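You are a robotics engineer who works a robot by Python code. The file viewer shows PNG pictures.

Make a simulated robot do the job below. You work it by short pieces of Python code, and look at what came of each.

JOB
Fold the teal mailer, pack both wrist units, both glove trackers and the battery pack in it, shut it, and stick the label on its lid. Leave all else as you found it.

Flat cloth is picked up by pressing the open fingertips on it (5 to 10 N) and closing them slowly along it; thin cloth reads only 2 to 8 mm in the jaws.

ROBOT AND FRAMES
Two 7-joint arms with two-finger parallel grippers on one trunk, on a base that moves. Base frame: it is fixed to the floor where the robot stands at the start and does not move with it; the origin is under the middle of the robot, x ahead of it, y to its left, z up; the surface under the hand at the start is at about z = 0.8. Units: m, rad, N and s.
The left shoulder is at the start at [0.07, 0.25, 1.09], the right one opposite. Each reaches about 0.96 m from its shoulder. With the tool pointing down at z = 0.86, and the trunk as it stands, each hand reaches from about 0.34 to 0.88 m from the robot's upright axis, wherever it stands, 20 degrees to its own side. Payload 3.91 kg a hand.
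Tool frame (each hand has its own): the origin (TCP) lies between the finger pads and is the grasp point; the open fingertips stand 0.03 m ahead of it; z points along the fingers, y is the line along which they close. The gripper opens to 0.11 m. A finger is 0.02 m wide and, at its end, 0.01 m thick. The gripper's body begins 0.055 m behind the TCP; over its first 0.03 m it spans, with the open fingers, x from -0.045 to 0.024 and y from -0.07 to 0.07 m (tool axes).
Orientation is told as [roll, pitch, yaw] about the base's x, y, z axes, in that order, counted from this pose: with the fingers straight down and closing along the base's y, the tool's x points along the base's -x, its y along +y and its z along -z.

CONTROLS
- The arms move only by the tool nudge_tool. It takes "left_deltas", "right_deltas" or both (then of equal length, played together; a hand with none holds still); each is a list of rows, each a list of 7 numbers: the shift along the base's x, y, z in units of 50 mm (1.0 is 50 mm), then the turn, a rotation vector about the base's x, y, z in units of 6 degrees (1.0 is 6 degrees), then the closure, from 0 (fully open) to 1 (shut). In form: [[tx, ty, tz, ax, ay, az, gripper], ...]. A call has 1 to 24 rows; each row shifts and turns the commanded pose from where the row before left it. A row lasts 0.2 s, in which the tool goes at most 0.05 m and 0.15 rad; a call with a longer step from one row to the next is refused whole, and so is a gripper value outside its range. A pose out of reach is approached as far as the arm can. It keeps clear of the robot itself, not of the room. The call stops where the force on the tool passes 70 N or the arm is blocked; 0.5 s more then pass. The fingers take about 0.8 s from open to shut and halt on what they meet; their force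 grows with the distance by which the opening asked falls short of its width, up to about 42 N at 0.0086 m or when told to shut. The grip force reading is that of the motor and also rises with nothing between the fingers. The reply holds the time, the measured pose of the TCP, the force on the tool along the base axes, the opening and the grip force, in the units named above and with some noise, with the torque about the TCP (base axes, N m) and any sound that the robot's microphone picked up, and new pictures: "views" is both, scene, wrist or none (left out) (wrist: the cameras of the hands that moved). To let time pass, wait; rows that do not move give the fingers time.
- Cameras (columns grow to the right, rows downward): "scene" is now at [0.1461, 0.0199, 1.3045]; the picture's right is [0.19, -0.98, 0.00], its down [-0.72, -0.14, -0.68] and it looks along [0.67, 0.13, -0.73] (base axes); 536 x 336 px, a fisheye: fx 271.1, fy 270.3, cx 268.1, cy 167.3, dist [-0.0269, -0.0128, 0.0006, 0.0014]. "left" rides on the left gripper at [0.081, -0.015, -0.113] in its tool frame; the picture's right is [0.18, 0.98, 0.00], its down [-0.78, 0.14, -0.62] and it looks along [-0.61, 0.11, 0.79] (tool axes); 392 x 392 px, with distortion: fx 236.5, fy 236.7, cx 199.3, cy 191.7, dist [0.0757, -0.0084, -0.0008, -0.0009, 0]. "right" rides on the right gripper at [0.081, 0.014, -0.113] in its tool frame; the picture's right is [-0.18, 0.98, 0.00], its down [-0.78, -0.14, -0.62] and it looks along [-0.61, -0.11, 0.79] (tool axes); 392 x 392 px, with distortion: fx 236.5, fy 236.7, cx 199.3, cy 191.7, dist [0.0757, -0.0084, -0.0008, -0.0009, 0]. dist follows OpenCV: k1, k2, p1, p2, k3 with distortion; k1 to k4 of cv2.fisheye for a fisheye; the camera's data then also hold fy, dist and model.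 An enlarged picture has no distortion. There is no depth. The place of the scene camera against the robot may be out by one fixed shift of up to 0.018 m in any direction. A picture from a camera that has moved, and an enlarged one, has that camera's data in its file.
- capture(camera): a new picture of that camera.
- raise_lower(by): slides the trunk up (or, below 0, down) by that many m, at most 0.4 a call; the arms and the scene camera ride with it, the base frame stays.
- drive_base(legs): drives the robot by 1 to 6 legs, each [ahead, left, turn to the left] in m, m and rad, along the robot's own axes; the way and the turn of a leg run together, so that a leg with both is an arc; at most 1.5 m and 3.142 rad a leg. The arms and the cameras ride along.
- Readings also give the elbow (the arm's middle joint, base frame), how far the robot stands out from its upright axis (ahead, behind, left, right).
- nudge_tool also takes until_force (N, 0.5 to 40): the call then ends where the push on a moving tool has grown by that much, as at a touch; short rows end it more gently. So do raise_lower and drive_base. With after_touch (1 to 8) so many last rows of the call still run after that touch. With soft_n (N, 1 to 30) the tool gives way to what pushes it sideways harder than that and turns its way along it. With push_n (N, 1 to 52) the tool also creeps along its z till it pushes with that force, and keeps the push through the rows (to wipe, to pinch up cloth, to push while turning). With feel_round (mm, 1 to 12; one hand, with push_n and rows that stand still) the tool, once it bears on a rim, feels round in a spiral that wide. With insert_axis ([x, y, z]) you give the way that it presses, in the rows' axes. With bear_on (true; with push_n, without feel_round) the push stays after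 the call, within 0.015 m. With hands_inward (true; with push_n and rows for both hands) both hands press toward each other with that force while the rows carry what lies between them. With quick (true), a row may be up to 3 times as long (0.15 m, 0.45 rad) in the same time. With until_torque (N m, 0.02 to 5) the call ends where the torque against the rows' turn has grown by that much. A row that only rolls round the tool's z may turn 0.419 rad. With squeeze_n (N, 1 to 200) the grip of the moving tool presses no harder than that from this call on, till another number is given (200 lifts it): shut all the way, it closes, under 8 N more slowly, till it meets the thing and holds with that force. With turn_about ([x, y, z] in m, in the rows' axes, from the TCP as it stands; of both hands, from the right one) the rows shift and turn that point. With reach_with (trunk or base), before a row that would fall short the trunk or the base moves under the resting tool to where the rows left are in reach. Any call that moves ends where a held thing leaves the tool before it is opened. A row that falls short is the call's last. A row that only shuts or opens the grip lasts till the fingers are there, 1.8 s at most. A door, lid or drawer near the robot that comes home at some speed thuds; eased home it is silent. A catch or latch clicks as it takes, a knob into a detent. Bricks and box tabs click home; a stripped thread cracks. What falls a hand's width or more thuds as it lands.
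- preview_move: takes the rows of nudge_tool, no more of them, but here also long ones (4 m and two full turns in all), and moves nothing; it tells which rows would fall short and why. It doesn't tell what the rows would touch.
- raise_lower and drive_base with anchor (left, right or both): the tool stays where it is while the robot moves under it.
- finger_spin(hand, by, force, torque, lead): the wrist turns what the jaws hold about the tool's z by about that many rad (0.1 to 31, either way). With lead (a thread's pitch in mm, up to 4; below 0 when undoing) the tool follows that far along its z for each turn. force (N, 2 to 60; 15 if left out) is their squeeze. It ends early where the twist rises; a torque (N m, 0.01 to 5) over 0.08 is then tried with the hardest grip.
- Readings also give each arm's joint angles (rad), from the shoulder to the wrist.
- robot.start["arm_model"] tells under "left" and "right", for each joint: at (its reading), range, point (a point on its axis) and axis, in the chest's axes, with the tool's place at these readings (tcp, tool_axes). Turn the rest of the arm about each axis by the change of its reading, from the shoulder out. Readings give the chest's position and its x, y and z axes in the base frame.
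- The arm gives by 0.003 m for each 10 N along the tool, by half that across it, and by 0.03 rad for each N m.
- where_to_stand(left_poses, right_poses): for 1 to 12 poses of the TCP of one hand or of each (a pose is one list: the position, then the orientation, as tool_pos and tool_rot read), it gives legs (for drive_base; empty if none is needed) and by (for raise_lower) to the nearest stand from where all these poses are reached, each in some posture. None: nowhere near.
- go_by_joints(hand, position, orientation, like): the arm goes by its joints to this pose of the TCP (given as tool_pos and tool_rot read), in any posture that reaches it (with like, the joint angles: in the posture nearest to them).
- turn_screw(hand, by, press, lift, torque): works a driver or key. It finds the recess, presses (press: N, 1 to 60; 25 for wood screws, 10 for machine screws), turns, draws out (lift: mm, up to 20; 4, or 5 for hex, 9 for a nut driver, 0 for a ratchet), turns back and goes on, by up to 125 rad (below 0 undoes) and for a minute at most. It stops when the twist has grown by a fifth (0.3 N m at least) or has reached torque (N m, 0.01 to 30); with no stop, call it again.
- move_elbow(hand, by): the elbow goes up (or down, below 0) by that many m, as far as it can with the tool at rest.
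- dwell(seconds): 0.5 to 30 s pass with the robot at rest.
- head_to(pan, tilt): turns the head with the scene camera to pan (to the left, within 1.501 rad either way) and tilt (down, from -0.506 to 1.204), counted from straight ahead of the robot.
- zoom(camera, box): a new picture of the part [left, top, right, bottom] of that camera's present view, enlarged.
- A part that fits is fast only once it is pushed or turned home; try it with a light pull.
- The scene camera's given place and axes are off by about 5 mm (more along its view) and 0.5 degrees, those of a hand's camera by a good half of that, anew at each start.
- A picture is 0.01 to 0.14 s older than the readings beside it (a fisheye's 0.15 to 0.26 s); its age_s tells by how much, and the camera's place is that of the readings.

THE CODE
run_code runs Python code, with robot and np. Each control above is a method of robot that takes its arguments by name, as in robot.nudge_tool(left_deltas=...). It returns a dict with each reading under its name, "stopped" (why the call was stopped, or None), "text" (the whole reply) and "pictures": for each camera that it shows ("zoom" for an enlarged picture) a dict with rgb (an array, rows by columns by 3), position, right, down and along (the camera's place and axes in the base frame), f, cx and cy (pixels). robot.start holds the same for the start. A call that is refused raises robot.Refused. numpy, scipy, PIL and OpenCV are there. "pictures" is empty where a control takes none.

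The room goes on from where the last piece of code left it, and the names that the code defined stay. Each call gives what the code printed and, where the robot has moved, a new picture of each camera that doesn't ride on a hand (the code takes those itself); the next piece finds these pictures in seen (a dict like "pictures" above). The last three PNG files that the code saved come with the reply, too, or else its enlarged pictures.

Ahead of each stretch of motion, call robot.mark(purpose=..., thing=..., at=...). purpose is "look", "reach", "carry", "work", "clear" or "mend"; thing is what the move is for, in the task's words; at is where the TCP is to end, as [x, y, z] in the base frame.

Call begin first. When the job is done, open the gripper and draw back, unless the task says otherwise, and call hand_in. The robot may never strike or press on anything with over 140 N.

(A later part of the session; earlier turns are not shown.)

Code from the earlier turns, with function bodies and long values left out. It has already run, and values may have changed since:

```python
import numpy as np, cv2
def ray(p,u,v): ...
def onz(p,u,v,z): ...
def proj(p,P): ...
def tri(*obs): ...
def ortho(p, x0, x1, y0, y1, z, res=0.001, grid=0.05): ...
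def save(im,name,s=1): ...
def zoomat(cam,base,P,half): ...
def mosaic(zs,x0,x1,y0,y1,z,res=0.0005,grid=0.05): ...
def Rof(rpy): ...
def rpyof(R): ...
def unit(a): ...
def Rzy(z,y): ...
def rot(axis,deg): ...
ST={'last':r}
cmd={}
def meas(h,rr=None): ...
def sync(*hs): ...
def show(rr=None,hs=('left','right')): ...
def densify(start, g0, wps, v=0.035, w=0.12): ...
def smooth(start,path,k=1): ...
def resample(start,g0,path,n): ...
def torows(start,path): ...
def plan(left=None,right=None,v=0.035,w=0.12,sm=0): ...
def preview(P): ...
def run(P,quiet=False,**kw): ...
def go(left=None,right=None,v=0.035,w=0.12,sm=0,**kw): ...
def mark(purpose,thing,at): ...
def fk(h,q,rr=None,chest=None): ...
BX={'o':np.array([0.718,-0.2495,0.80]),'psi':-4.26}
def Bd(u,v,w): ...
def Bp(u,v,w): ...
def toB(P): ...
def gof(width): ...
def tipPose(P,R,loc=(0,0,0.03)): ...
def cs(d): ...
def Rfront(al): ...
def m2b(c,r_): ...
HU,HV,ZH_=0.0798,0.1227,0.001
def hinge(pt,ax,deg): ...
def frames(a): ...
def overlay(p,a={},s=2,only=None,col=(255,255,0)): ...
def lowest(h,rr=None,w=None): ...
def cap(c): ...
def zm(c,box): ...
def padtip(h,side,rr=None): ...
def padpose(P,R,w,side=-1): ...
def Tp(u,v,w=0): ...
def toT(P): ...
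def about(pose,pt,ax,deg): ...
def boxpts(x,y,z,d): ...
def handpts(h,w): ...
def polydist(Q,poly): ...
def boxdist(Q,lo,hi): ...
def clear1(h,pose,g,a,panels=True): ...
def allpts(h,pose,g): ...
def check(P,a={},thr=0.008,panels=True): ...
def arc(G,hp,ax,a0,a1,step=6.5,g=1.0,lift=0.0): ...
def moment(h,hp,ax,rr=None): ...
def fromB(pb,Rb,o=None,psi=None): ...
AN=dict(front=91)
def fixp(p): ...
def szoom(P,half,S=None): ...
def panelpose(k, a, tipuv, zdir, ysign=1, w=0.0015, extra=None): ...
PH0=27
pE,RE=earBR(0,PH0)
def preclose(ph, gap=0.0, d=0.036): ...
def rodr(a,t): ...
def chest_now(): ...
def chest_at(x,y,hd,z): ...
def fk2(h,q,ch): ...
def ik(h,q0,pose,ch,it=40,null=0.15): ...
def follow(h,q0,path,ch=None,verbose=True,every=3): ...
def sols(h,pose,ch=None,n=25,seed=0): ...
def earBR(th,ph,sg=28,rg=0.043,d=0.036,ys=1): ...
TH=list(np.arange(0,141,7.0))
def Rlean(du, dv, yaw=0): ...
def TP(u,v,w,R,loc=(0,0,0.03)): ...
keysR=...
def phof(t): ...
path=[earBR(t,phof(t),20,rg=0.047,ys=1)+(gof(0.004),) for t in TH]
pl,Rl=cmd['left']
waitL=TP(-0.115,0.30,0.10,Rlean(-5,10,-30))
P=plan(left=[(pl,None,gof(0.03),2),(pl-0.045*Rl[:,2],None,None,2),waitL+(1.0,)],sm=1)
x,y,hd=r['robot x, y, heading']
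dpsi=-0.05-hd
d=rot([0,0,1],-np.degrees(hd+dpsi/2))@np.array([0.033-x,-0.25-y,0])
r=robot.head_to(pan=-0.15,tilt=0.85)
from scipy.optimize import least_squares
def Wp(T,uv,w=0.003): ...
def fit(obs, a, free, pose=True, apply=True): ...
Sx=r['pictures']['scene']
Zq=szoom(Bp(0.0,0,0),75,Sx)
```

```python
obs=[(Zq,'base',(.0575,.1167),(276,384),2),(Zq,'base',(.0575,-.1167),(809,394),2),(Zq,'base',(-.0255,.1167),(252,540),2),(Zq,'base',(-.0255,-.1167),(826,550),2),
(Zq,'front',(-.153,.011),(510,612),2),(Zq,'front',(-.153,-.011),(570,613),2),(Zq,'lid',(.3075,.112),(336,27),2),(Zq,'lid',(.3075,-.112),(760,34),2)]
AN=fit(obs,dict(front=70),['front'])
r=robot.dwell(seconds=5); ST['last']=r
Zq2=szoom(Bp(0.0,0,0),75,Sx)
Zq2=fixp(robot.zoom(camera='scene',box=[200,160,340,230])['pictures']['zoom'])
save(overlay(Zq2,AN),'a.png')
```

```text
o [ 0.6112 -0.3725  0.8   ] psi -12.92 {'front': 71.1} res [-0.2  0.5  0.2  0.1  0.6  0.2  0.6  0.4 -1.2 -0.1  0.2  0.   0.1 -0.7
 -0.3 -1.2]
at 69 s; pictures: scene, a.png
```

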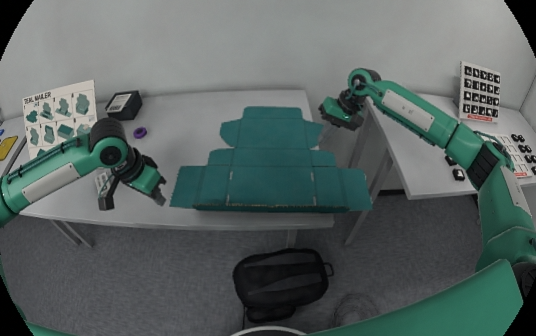

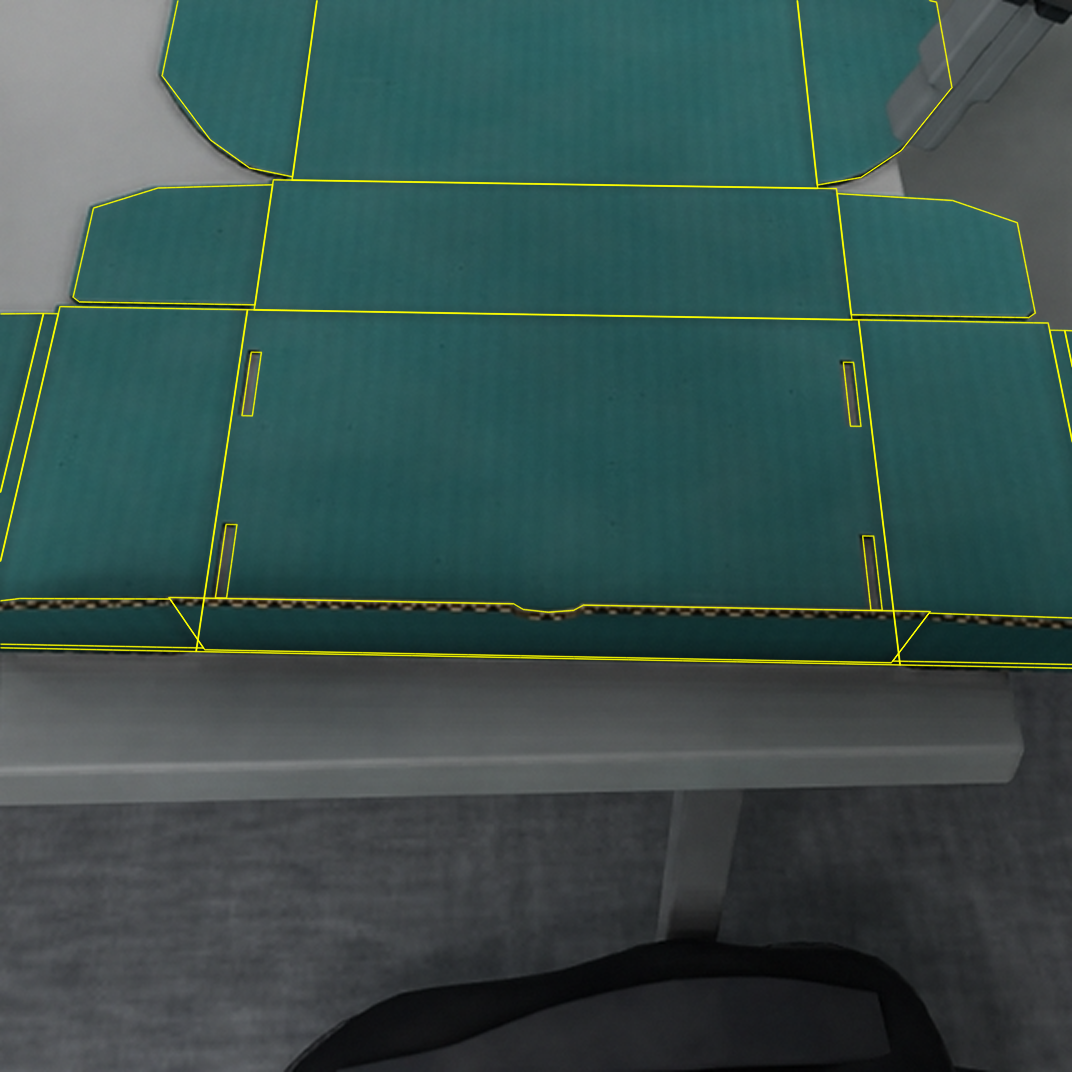

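```python
sync()
SG,RG,DD=20,0.047,0.036
pE,RE=earBR(0,PH0,SG,RG,DD,1)
def preclose(ph,gap=0.0,d=DD):
    c,s=cs(ph); up=Bp(HU+RG,-0.12-d*c,0.003+d*s+gap); W=(0.074-d+0.006)*np.sin(np.radians(PH0-ph))+0.003+2*gap
    return tipPose(up,RE,(0,W/2,0.03)),RE,gof(W)
p1=preclose(0,0.008)
pout=(p1[0]+Bd(0.0,-0.045,0.0),RE,p1[2])
pup=pout[0]+Bd(-0.02,0.0,0.11)
qg,e,pts=ik('right',[0.99,0.54,-0.98,0.64,2.15,-1.69,-0.14],(pup,RE),chest_now(),it=80); print(np.round(qg,2),e,pts[3],pts[5])
q0=np.array(ST['last']['right_joint angles'])
path=[fk2('right',q0+(qg-q0)*s,chest_now())[:2]+(1.0,) for s in np.linspace(0,1,15)]
for w_ in path[::2]: print(np.round(w_[0]+0.03*w_[1][:,2],3),np.round(w_[1][:,2],2))
check({'right':path},AN,thr=0.04)
def phof(t): return float(np.interp(t,[0,30,85,110,135,163],[PH0,24,0,-3,-12,-30]))
TH=list(np.arange(0,163,6.5))
path=[earBR(t,phof(t),SG,RG,DD,1)+(gof(0.004),) for t in TH]
check({'right':path},lambda i:dict(front=71,back=TH[i],eBR=phof(TH[i])),thr=0.015)
o=follow('right',qg,path,every=5)
```

```text
[ 0.97  0.76 -0.89  0.95  2.21 -1.69  0.05] 1.577676567808089e-05 [ 0.33155399 -0.781775    1.02754823] [ 0.70053665 -0.79724929  0.99747473]
[ 0.688 -0.529  0.877] [ 0.06  0.42 -0.91]
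[ 0.753 -0.462  0.966] [ 0.31  0.83 -0.47]
[ 0.841 -0.505  1.054] [ 0.67  0.74 -0.04]
[ 0.908 -0.622  1.056] [0.95 0.33 0.02]
[ 0.911 -0.717  0.968] [ 0.94  0.01 -0.33]
[ 0.849 -0.723  0.863] [ 0.66  0.1  -0.75]
[ 0.756 -0.656  0.834] [ 0.24  0.53 -0.82]
[ 0.668 -0.601  0.904] [-0.15  0.89 -0.43]
check 15 rows
check 26 rows
   ('right', 'f+', 'eBR') ((0, 1), '..', (0, 1), '..', (25, 1))
   ('right', 'f-', 'eBR') ((0, 0), '..', (0, 0), '..', (25, 0))
   ('right', 'f-', 'table') [(0, 9), (1, 13)]
   ('right', 'body', 'iR') [(20, 10), (21, 7), (22, 7), (23, 9), (24, 12)]
0 [ 0.96  0.55 -0.88  0.68  2.09 -1.67 -0.1 ] err 0.000 elbow [ 0.37 -0.71  1.  ] wrist [ 0.73 -0.75  0.91]
5 [ 0.72  0.7  -0.64  1.18  1.94 -1.36 -0.35] err 0.000 elbow [ 0.29 -0.76  0.96] wrist [ 0.66 -0.74  0.95]
10 [ 0.55  0.68 -0.43  1.28  1.95 -1.32 -0.95] err 0.000 elbow [ 0.26 -0.76  0.93] wrist [ 0.63 -0.75  0.93]
15 [ 0.43  0.66 -0.3   1.38  1.9  -1.32 -1.51] err 0.000 elbow [ 0.23 -0.75  0.9 ] wrist [ 0.6  -0.74  0.92]
20 [ 0.31  0.64 -0.2   1.51  1.79 -1.26 -2.02] err 0.000 elbow [ 0.2  -0.74  0.88] wrist [ 0.56 -0.73  0.92]
25 [ 0.27  0.69 -0.24  1.7   1.54 -1.16 -2.42] err 0.000 elbow [ 0.18 -0.76  0.89] wrist [ 0.54 -0.69  0.95]
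at 69 s; pictures: none, as the robot has not moved
```

```python
mark('reach','teal mailer: right back ear',p1[0])
r=robot.go_by_joints(hand='right',position=[float(x) for x in pup],orientation=[float(x) for x in rpyof(RE)],like=[float(x) for x in qg]); ST['last']=r
cmd['right']=(pup,RE); show(); sync()
P=plan(right=[(pout[0]+Bd(0,0,0.02),RE,p1[2]),(pout[0]+Bd(0,0.008,0),None,None,2)],sm=1); check(P,AN)
r=run(P,views='both'); print(r['right_elbow'])
save(np.hstack([overlay(r['pictures']['right'],AN),overlay(szoom(Bp(0.1,-0.2,0),55,r['pictures']['scene']),AN,s=784/536)]),'a.png')
```

```text
left p [ 0.546  -0.0889  0.9287] err mm [ 0.1 -0.3  0.1] deg [0. 0. 0.] F [0.0, -0.7, -0.1] T [0.0, -0.04, -0.02] w 0.0 gf 32.7 q [ 1.31  0.92 -1.46  2.09  1.38 -1.37  0.58]
right p [ 0.6721 -0.6275  0.9151] err mm [-0.6  0.2 -1.3] deg [0.2 0.1 0.3] F [0.0, -1.2, -0.4] T [-0.02, -0.02, -0.02] w 0.0001 gf 32.6 q [ 0.96  0.76 -0.86  0.96  2.2  -1.7   0.06]
t 74.5 stopped None []
check 5 rows
   ('right', 'f+', 'eBR') [(4, 7)]
right p [ 0.6947 -0.6241  0.8085] err mm [0.7 0.2 2.1] deg [-0.2 -0.2 -0.3] F [0.3, -1.0, -0.5] T [0.04, -0.05, 0.03] w 0.039 gf 0.1 q [ 0.97  0.56 -0.88  0.54  2.08 -1.74 -0.22]
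t 76.7 stopped None ["right joints allow a turn about the tool's z of: [3.316, -2.793]"]
[0.3749, -0.7141, 0.9995]
at 77 s; pictures: scene, a.png
```

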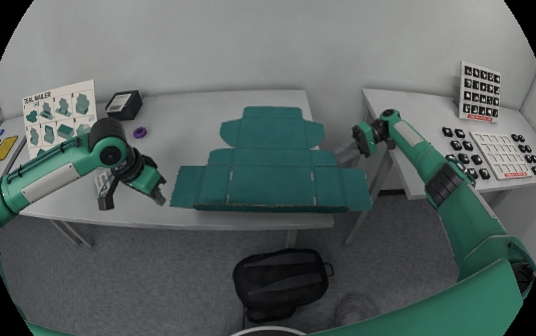

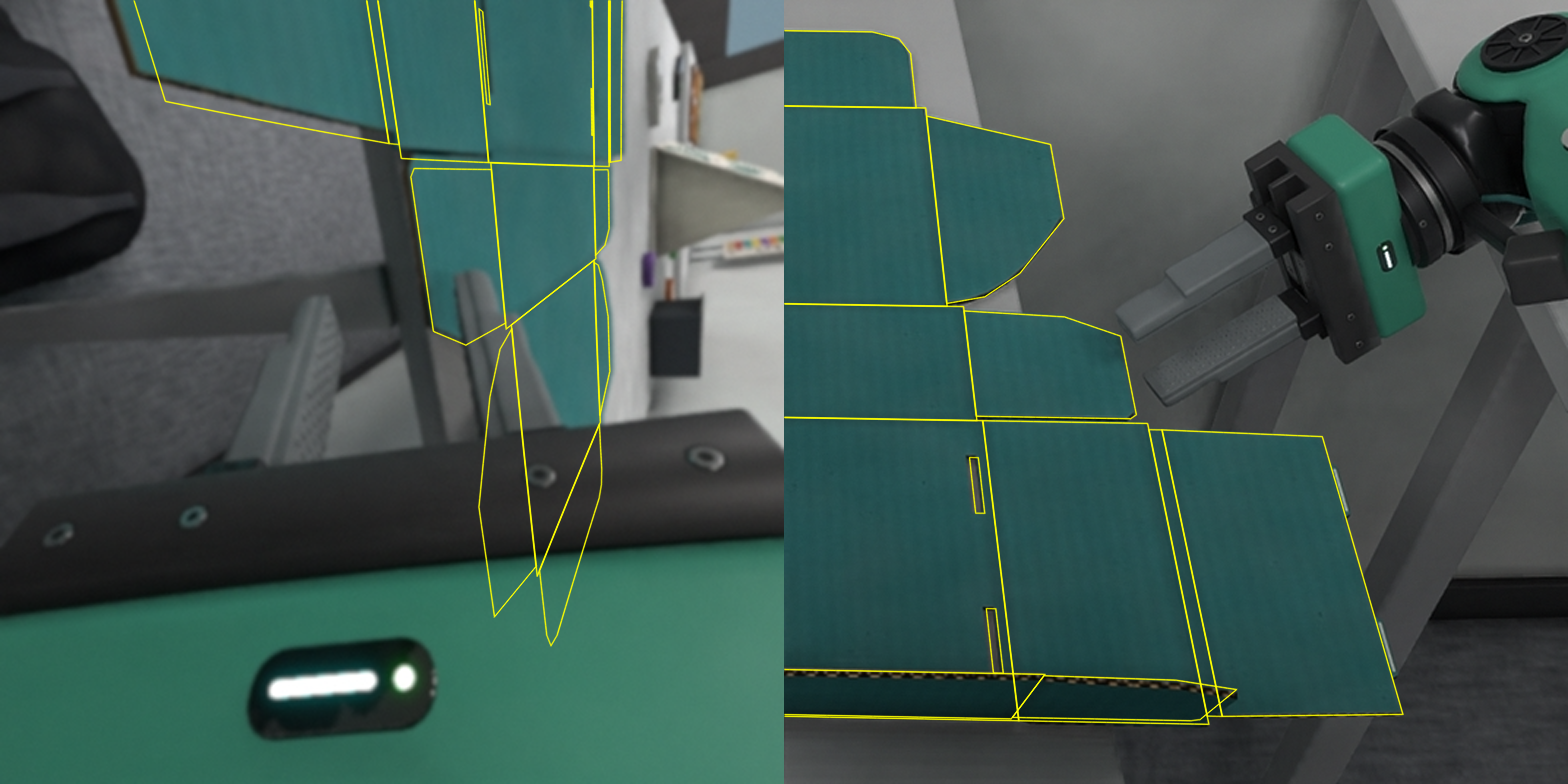

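```python
ZBH=zm('right',[305,100,375,190]); save(np.rot90(ZBH['rgb']).copy(),'a.png',2.5)
ZT=zm('right',[140,110,270,200]); 
p,R=meas('right'); w=ST['last']['right_gripper_width']
im=cv2.resize(ZT['rgb'],None,fx=3,fy=3,interpolation=cv2.INTER_CUBIC)
for x in (-.01,.01):
    for s in (1,-1):
        uv=(proj(ZT,p+R@np.array([x,s*w/2,0.03]))[0]+.5)*3-.5; cv2.circle(im,tuple(int(round(t)) for t in uv),3,(255,0,0),-1); print(x,s,uv)
save(im,'b.png')
```

```text
-0.01 1 [815.07101872 677.91973529]
-0.01 -1 [329.48418453 752.59460194]
0.01 1 [787.35454747 445.33915225]
0.01 -1 [265.88573175 531.82367221]
at 77 s; pictures: a.png, b.png
```

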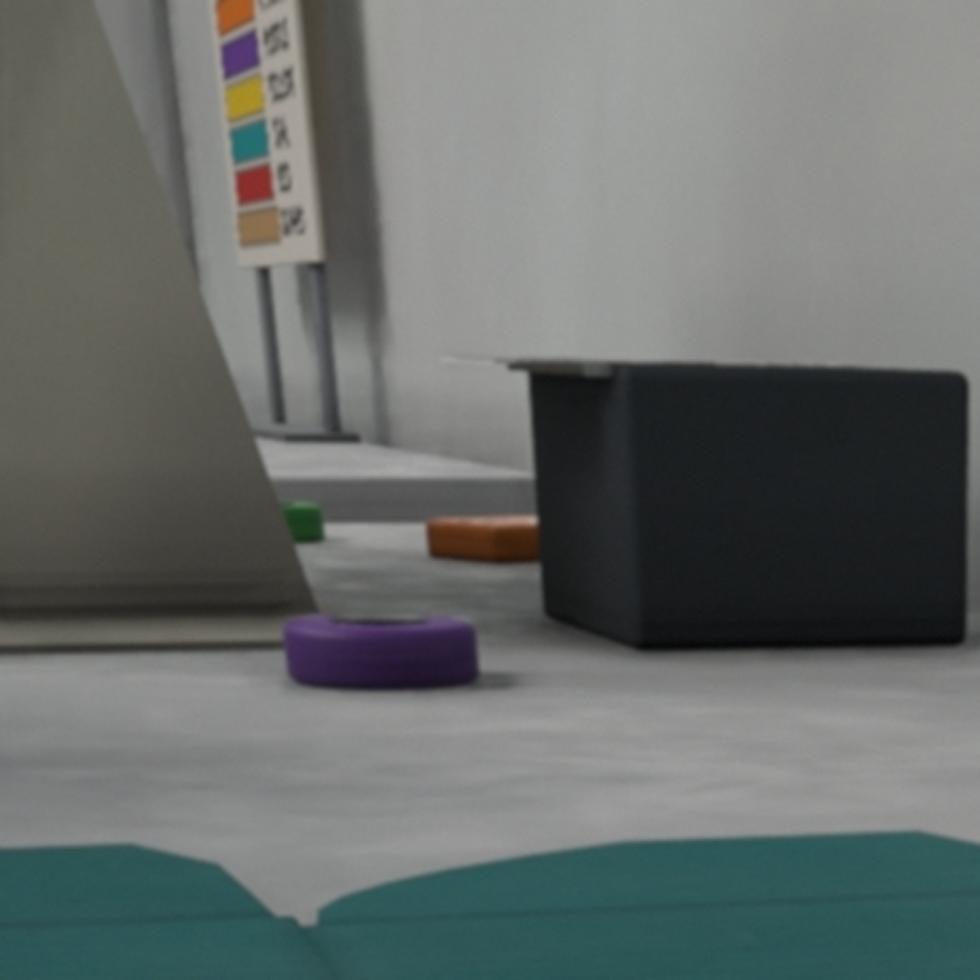

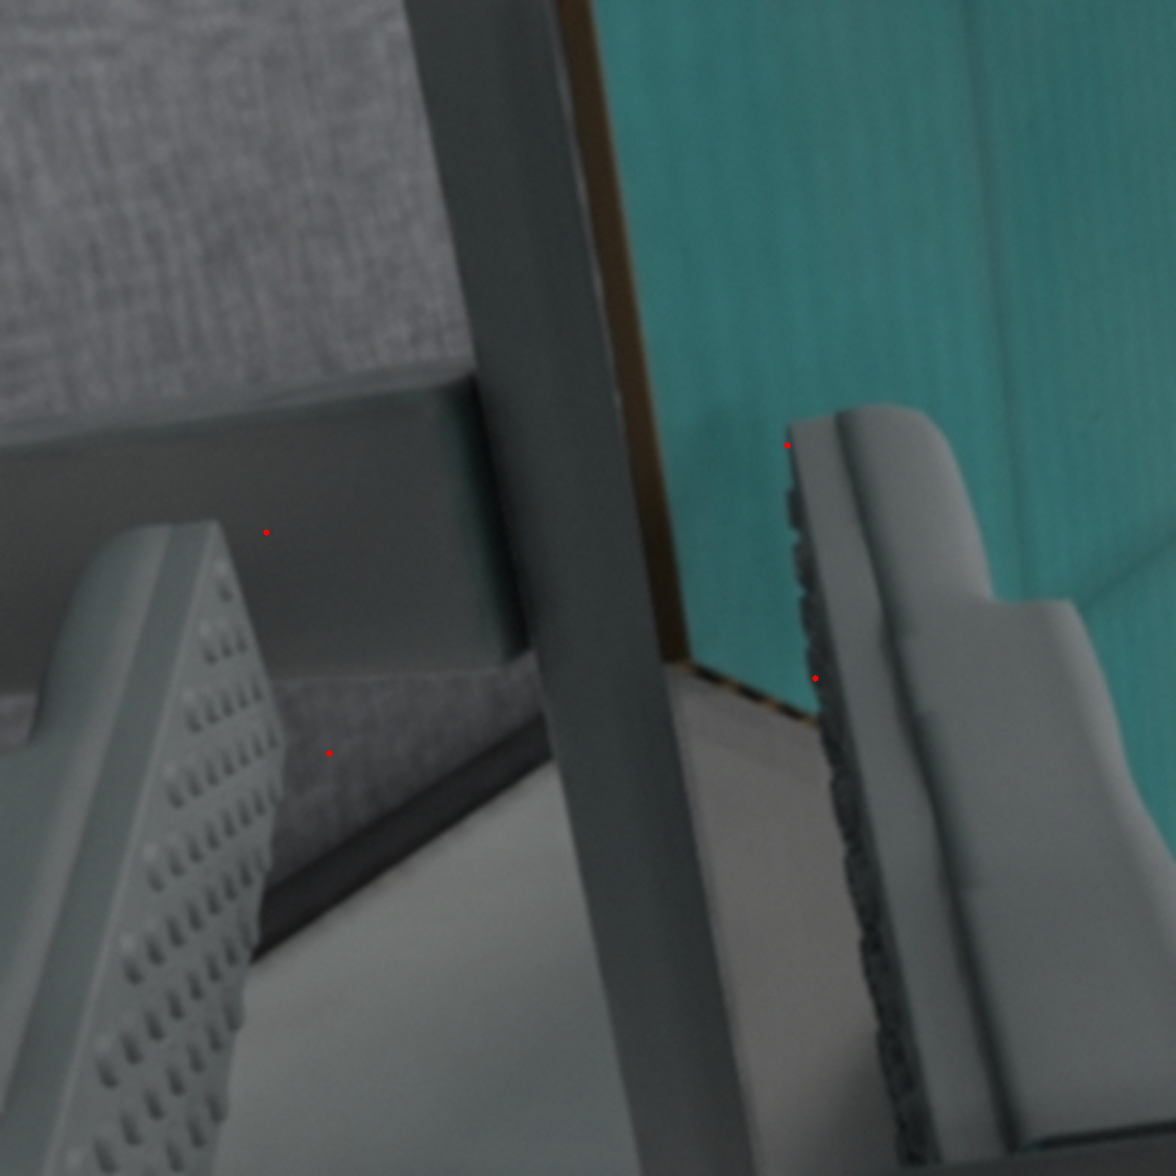

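```python
sync()
mark('reach','teal mailer: right back ear',pE)
r=go(right=[p1+(3,),preclose(0,0.002)+(1,),preclose(9)+(1,),preclose(18)+(1,),(pE,RE,gof(0.003),1),(None,None,1.0,1),(None,None,None,2)],views='both')
save(np.hstack([overlay(r['pictures']['right'],dict(AN,eBR=PH0)),overlay(szoom(Bp(0.1,-0.15,0),55,r['pictures']['scene']),dict(AN,eBR=PH0),s=784/536)]),'a.png')
```

```text
right p [ 0.7056 -0.5763  0.8295] err mm [ 0.5 -0.5 -1.1] deg [ 0.3 -0.   0. ] F [0.2, 0.4, 2.4] T [0.19, -0.06, -0.04] w 0.0053 gf 5.3 q [ 0.96  0.56 -0.89  0.69  2.11 -1.66 -0.1 ]
t 83.6 stopped None ["right joints allow a turn about the tool's z of: [3.142, -2.793]"]
at 84 s; pictures: scene, a.png
```

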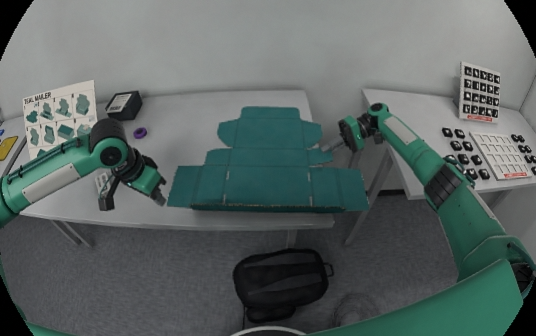

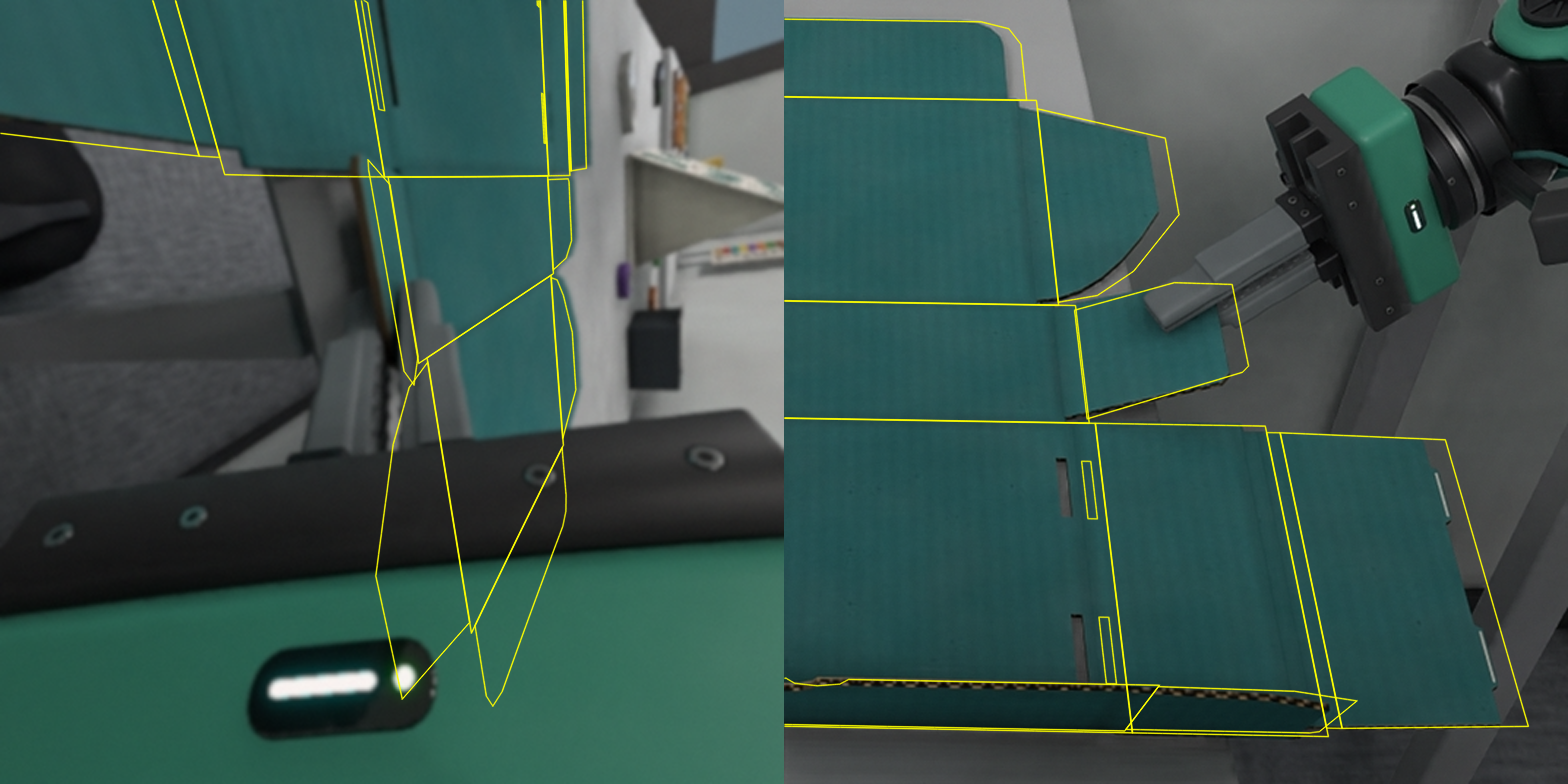

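```python
r=robot.dwell(seconds=0.5); ST['last']=r; show()
Zq=szoom(Bp(0.08,-0.1,0),50); save(Zq['rgb'],'a.png',2)
ZT=zm('right',[140,60,280,230]); save(ZT['rgb'],'b.png',2)
```

```text
left p [ 0.5458 -0.0885  0.9286] err mm [-0.1  0.2  0. ] deg [0. 0. 0.] F [-0.2, -0.5, -0.3] T [0.01, 0.0, 0.01] w 0.0 gf 32.8 q [ 1.31  0.92 -1.46  2.09  1.38 -1.36  0.58]
right p [ 0.7056 -0.5763  0.8295] err mm [ 0.5 -0.5 -1.1] deg [ 0.3 -0.   0. ] F [0.5, 1.4, 2.0] T [0.22, -0.08, 0.01] w 0.0053 gf 5.3 q [ 0.96  0.56 -0.89  0.69  2.11 -1.66 -0.1 ]
t 84.1 stopped None []
at 84 s; pictures: scene, a.png, b.png
```

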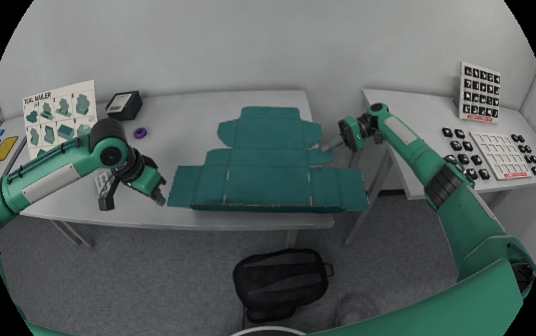

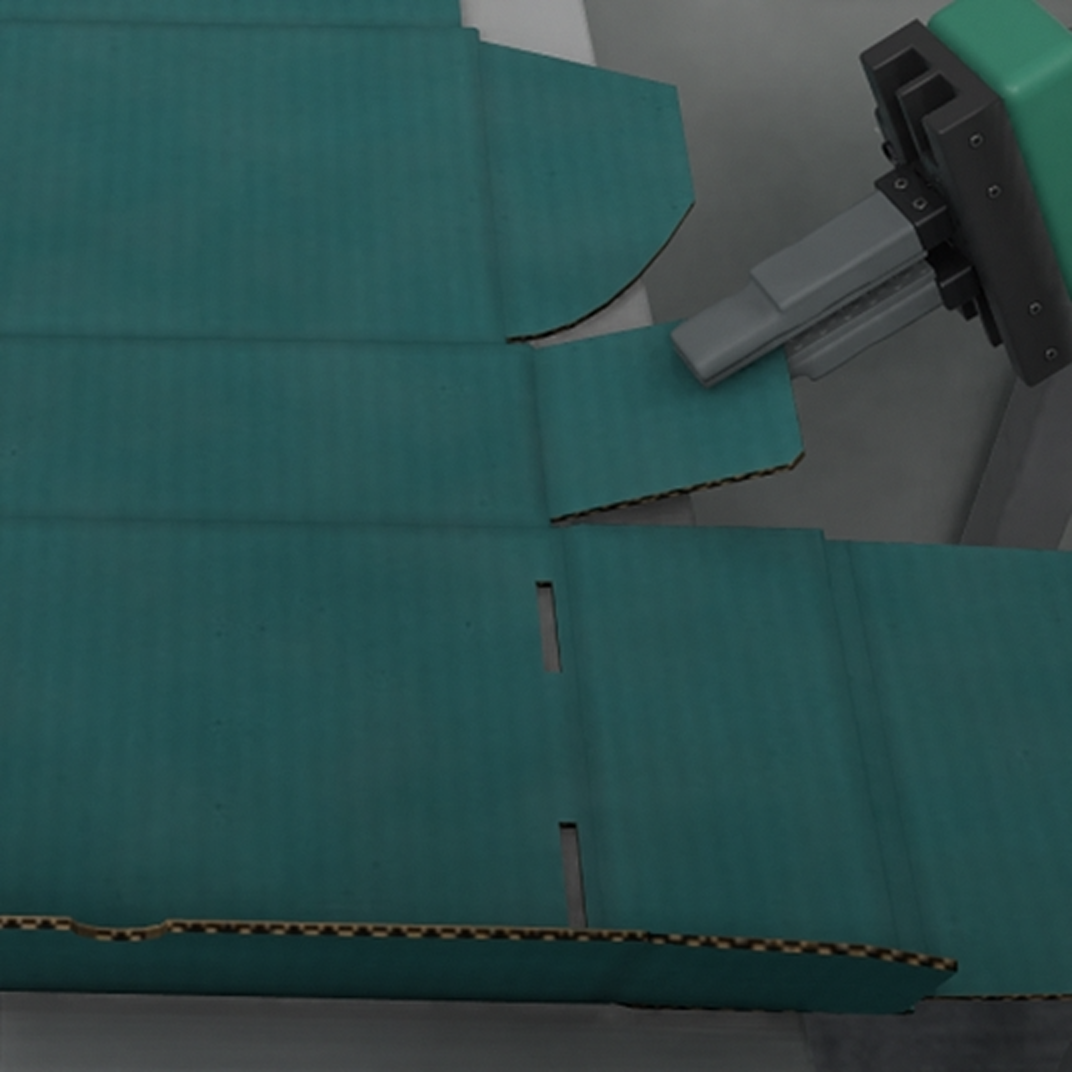

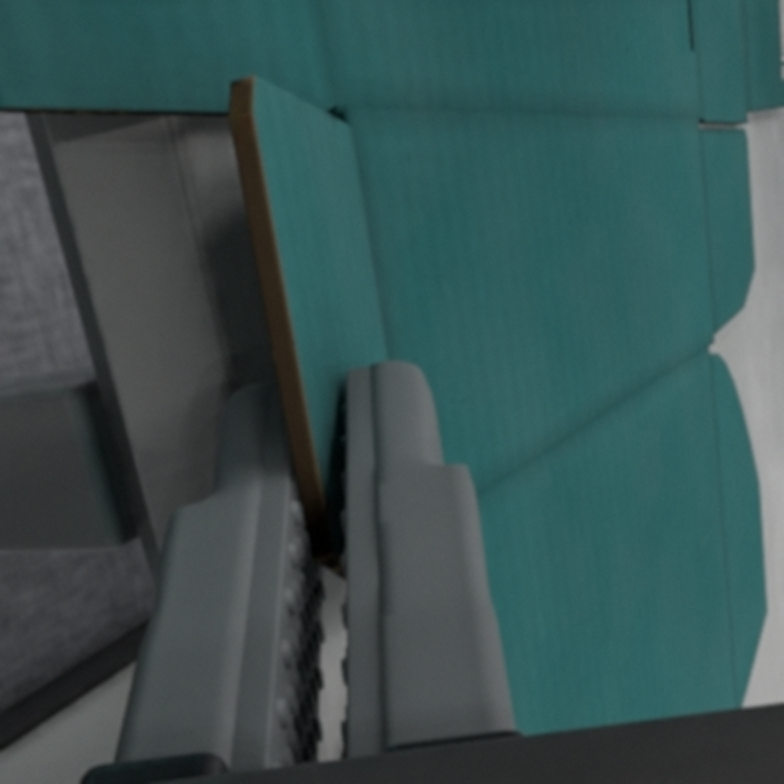

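```python
mark('work','teal mailer: fold the back wall up',cmd['right'][0])
r=robot.nudge_tool(right_deltas=[[0,0,0,0,0,0,1.0]]); ST['last']=r; show(hs=('right',))
```

```text
right p [ 0.7056 -0.5763  0.8295] err mm [ 0.5 -0.5 -1.1] deg [ 0.3 -0.   0. ] F [0.5, 0.1, 2.2] T [0.19, -0.04, -0.02] w 0.0053 gf 6.1 q [ 0.96  0.56 -0.89  0.69  2.11 -1.66 -0.1 ]
t 84.4 stopped None ["right joints allow a turn about the tool's z of: [3.142, -2.793]"]
at 84 s; pictures: scene
```

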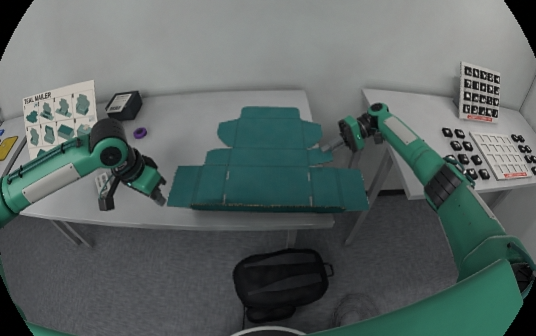

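```python
r=robot.nudge_tool(right_deltas=[[0,0,0,0,0,0,gof(0.010)]]); ST['last']=r; show(hs=('right',))
r=robot.nudge_tool(right_deltas=[[0,0,0,0,0,0,1.0],[0,0,0,0,0,0,1.0],[0,0,0,0,0,0,1.0]]); ST['last']=r; show(hs=('right',))
Zq=szoom(Bp(0.08,-0.1,0),50); save(Zq['rgb'],'a.png',2)
```

```text
right p [ 0.7052 -0.5766  0.8293] err mm [ 0.1 -0.8 -1.3] deg [-0.2  0.3  0. ] F [1.1, 0.8, -1.0] T [0.0, -0.01, 0.01] w 0.0103 gf 0.4 q [ 0.96  0.56 -0.9   0.7   2.1  -1.66 -0.09]
t 85.2 stopped None ["right joints allow a turn about the tool's z of: [3.142, -2.793]"]
right p [ 0.7055 -0.575   0.8349] err mm [0.4 0.8 4.3] deg [ 1.2 -0.2  0. ] F [1.1, 0.7, 6.5] T [0.54, -0.11, -0.05] w 0.0024 gf 42.1 q [ 0.96  0.55 -0.89  0.69  2.12 -1.67 -0.11]
t 86.2 stopped None ["right joints allow a turn about the tool's z of: [3.142, -2.793]"]
at 86 s; pictures: scene, a.png
```

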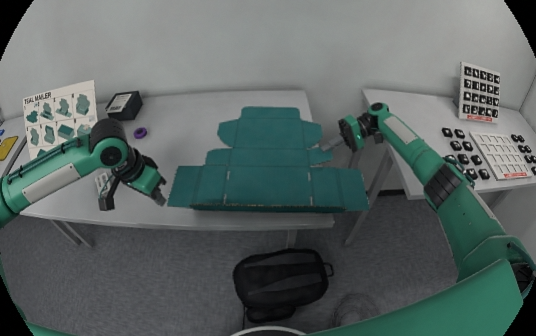

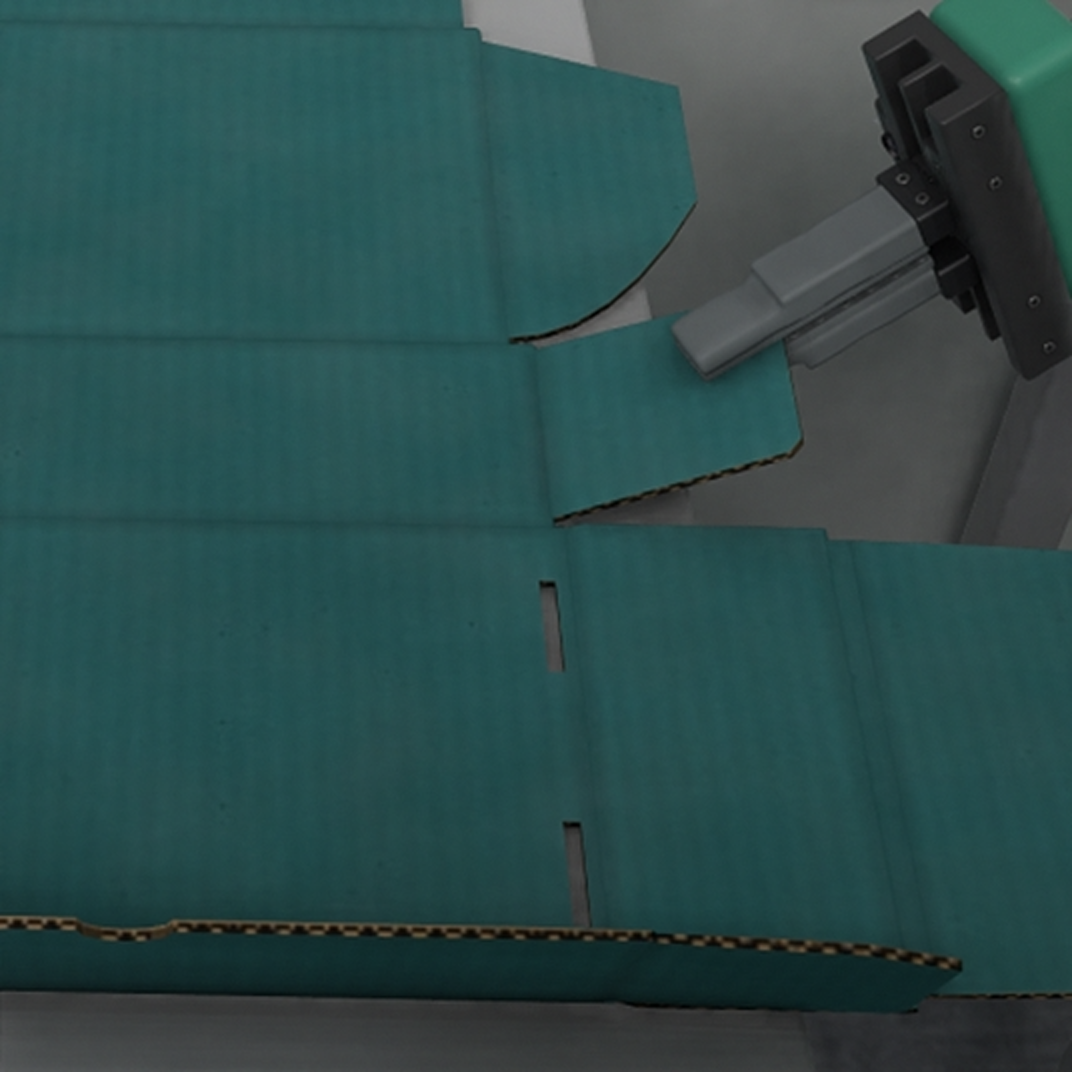

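```python
obs=[(Zq,'base',(.0575,-.1167),(547,581),2),(Zq,'base',(-.0255,-.1167),(572,822),2),(Zq,'lid',(.3075,-.112),(480,28),2),(Zq,'sR',(.0798,-.1984),(826,528),2),(Zq,'front',(-.153,.011),(77,918),2),(Zq,'front',(-.153,-.011),(174,919),2)]
AN=fit(obs,dict(front=71),['front'])
sync('right')
def T4(pose): T=np.eye(4); T[:3,:3]=pose[1]; T[:3,3]=pose[0]; return T
def TB(): return T4((BX['o'],rot([0,0,1],BX['psi'])))
def relgrip(k,a,pose): return np.linalg.inv(TB()@frames(a)[k])@T4(pose)
def viagrip(k,a,Trel): T=TB()@frames(a)[k]@Trel; return T[:3,3].copy(),T[:3,:3].copy()
yb=rot([0,0,1],BX['psi']).T@cmd['right'][1][:,1]; ph=np.degrees(np.arctan2(yb[1],yb[2])); print(yb,ph)
Trel=relgrip('eBR',dict(eBR=ph),cmd['right']); print(np.round(Trel,4),Trel[:3,3]+0.03*Trel[:3,2])
```

```text
o [ 0.6148 -0.3637  0.8   ] psi -13.05 {'front': 70.4} res [ 0.8  0.4  0.4 -0.2 -0.3 -0.6 -0.3  0.1 -0.1 -0.3 -0.4  0.2]
[-6.51501794e-04  4.34889049e-01  9.00483809e-01] 25.77823996485667
[[-9.386e-01 -7.000e-04 -3.449e-01  1.361e-01]
 [-3.449e-01  0.000e+00  9.386e-01 -1.933e-01]
 [-6.000e-04  1.000e+00 -2.000e-04  3.200e-03]
 [ 0.000e+00  0.000e+00  0.000e+00  1.000e+00]] [ 0.12574494 -0.1651819   0.00316426]
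at 86 s; pictures: none, as the robot has not moved
```

```python
cmd['right']=(cmd['right'][0]-np.array([0.0004,0.0008,0.0043]),RE)   # the pose that is really commanded
def phof(t): return float(np.interp(t,[0,30,85,110,135,163],[ph,23,0,-3,-12,-30]))
Trel2=Trel.copy(); Trel2[2,3]=0.002
def backpath(ts,dz=-0.0005):
    out=[]
    for t in ts:
        p,R=viagrip('eBR',dict(back=t,eBR=phof(t)),Trel2); out.append((p+[0,0,dz],R,1.0))
    return out
ts=list(np.arange(4,61,5.5))
P=plan(right=backpath(ts)+[(None,None,None,2)])
mark('work','teal mailer: fold the back wall up',P['right'][-1][0])
r=run(P,views='both'); print('M',moment('right',Bp(HU,0,0.0015),Bd(0,-1,0)),r['right_elbow'])
a=dict(AN,back=ts[-1],eBR=phof(ts[-1]))
save(overlay(szoom(Bp(0.08,0,0.05),100,r['pictures']['scene']),a),'a.png')
```

```text
right p [ 0.665  -0.5731  0.8581] err mm [-0.5 -0.6  1.5] deg [ 0.4  0.3 -0.2] F [1.2, -0.2, 4.0] T [0.24, 0.27, 0.01] w 0.0024 gf 42.1 q [ 0.62  0.78 -0.64  1.28  2.11 -1.23 -0.89]
t 88.9 stopped None ["right joints allow a turn about the tool's z of: [4.189, -2.094]"]
M -0.3203095919066982 [0.2599, -0.7822, 0.96]
at 89 s; pictures: scene, a.png
```

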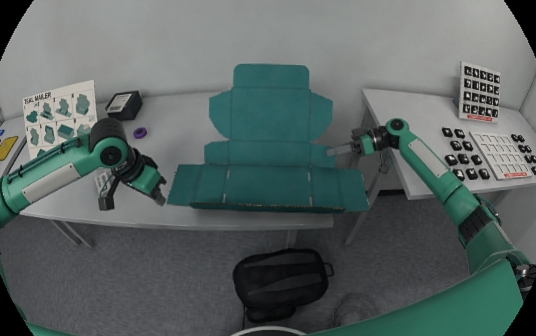

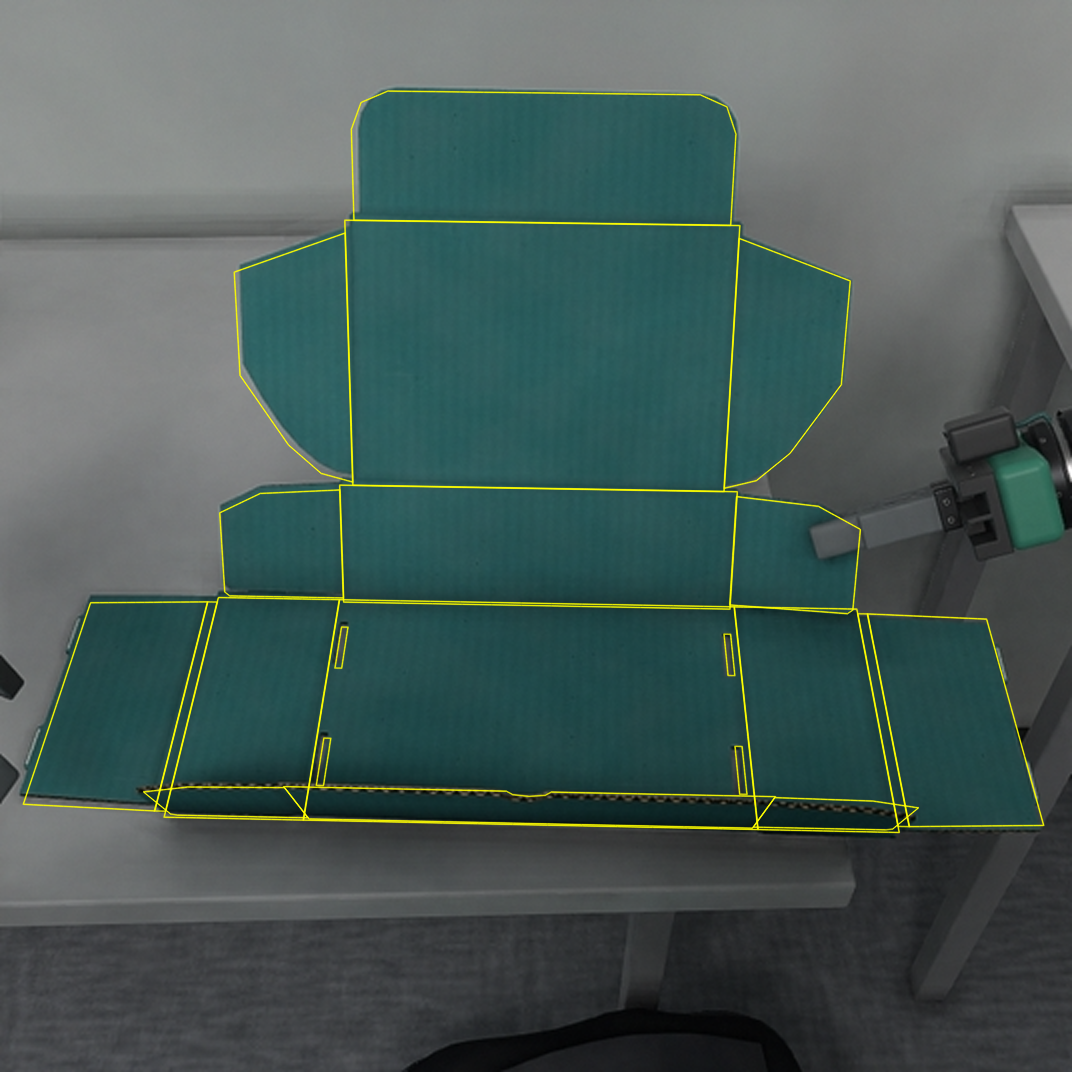

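```python
ts=list(np.linspace(59,161,19)[1:])
P=plan(right=backpath(ts)+[(None,None,None,3)])
check(P,lambda i:dict(AN,back=ts[min(i,len(ts)-1)],eBR=phof(ts[min(i,len(ts)-1)])),thr=0.004)
rr=preview(P)
if 'every row' in rr['text']:
    mark('work','teal mailer: fold the back wall up',P['right'][-1][0])
    r=run(P,views='both'); print('M',moment('right',Bp(HU,0,0.0015),Bd(0,-1,0)),r['right_elbow'])
    a=dict(AN,back=ts[-1],eBR=phof(ts[-1]))
    save(overlay(szoom(Bp(0.0,0,0.05),110,r['pictures']['scene']),a),'a.png')
    save(overlay(r['pictures']['right'],a),'b.png')
```

```text
check 21 rows
   ('right', 'f+', 'eBR') ((0, 0), '..', (0, 0), '..', (20, 0))
   ('right', 'f-', 'eBR') ((0, 0), '..', (0, 0), '..', (20, 0))
preview 21 rows: every row is in reach
right p [ 0.6088 -0.5543  0.8567] err mm [-1.2 -2.2  4.5] deg [ 2.   0.3 -0.3] F [2.2, -2.2, 14.4] T [0.92, 0.46, -0.17] w 0.0071 gf 42.1 q [ 0.34  0.83 -0.42  1.68  1.73 -1.   -2.42]
t 93.2 stopped None ["right joints allow a turn about the tool's z of: [5.585, -0.524]"]
M -1.414823983047714 [0.1797, -0.7989, 0.9351]
at 94 s; pictures: scene, a.png, b.png
```

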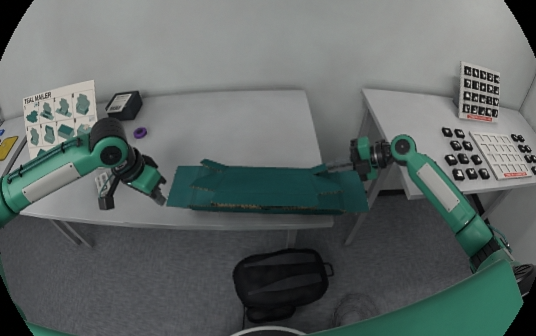

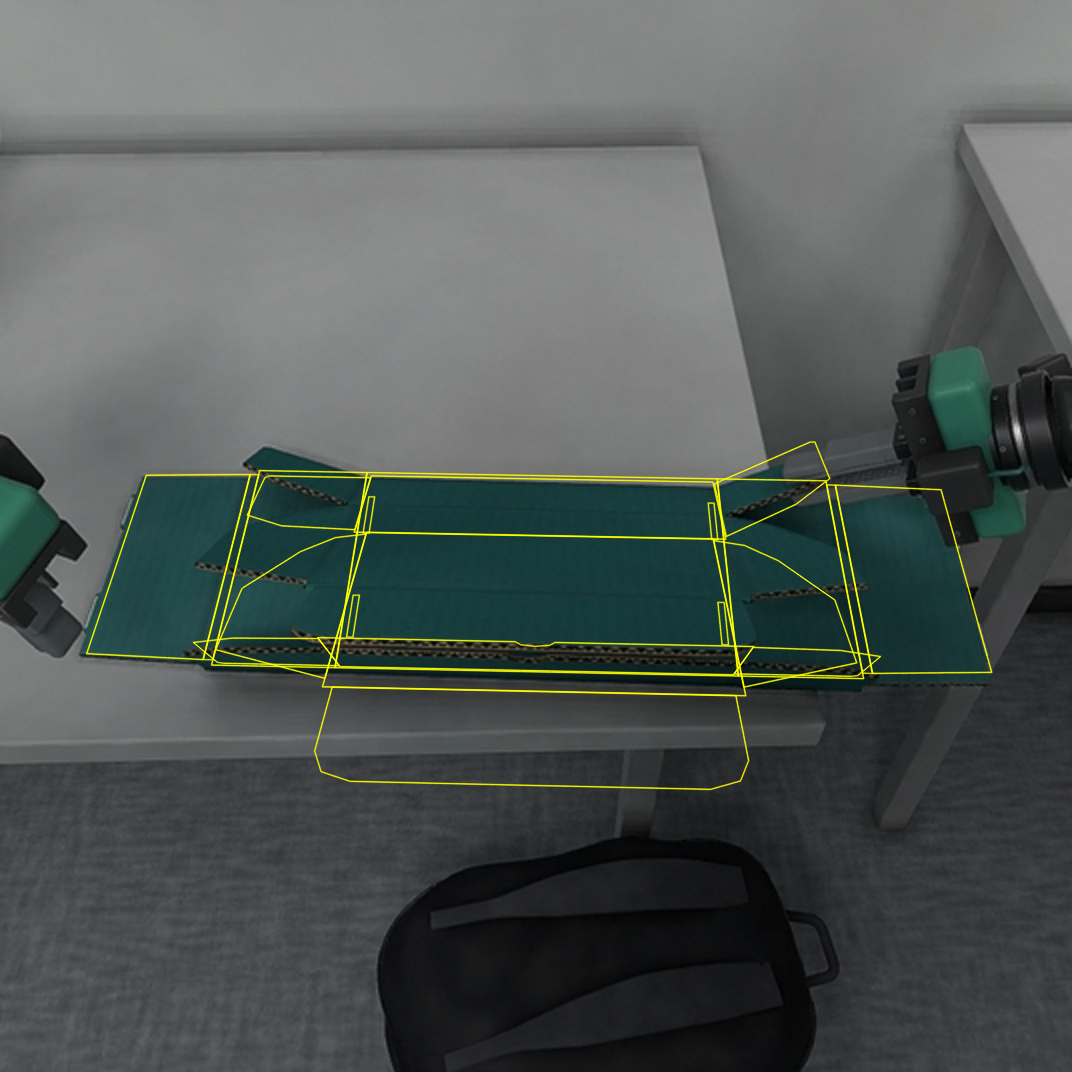

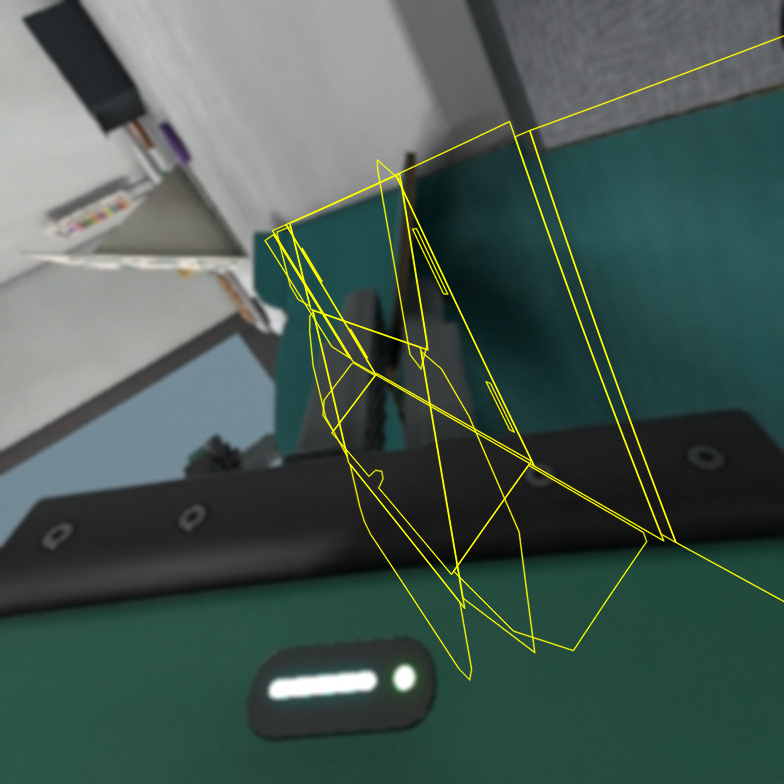

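```python
Zov=szoom(Bp(0.0,0,0.05),110)
ts=list(np.linspace(161,90,13)[1:])
P=plan(right=backpath(ts,dz=0.0005)+[(None,None,None,4)])
mark('work','teal mailer: fold the back wall up',P['right'][-1][0])
r=run(P,views='both'); print('M',moment('right',Bp(HU,0,0.0015),Bd(0,-1,0)),r['right_elbow'])
a=dict(AN,back=ts[-1],eBR=phof(ts[-1]))
Zq=szoom(Bp(0.0,0,0.1),110,r['pictures']['scene'])
save(overlay(Zq,a),'a.png')
save(overlay(r['pictures']['right'],a),'b.png')
save(overlay(Zov,dict(AN,back=135),only=['back','lid','tuck','dL','dR','eBL']),'c.png')
```

```text
right p [ 0.6475 -0.5709  0.8564] err mm [-1.6 -0.7 -1.9] deg [0.1 0.1 0. ] F [-1.2, 0.0, -0.4] T [-0.11, 0.11, 0.04] w 0.0021 gf 42.5 q [ 0.53  0.76 -0.53  1.34  2.08 -1.23 -1.46]
t 98.9 stopped None ["right joints allow a turn about the tool's z of: [4.887, -1.571]"]
M -0.01768555332185458 [0.2358, -0.7818, 0.9419]
at 99 s; pictures: scene, a.png, b.png, c.png
```

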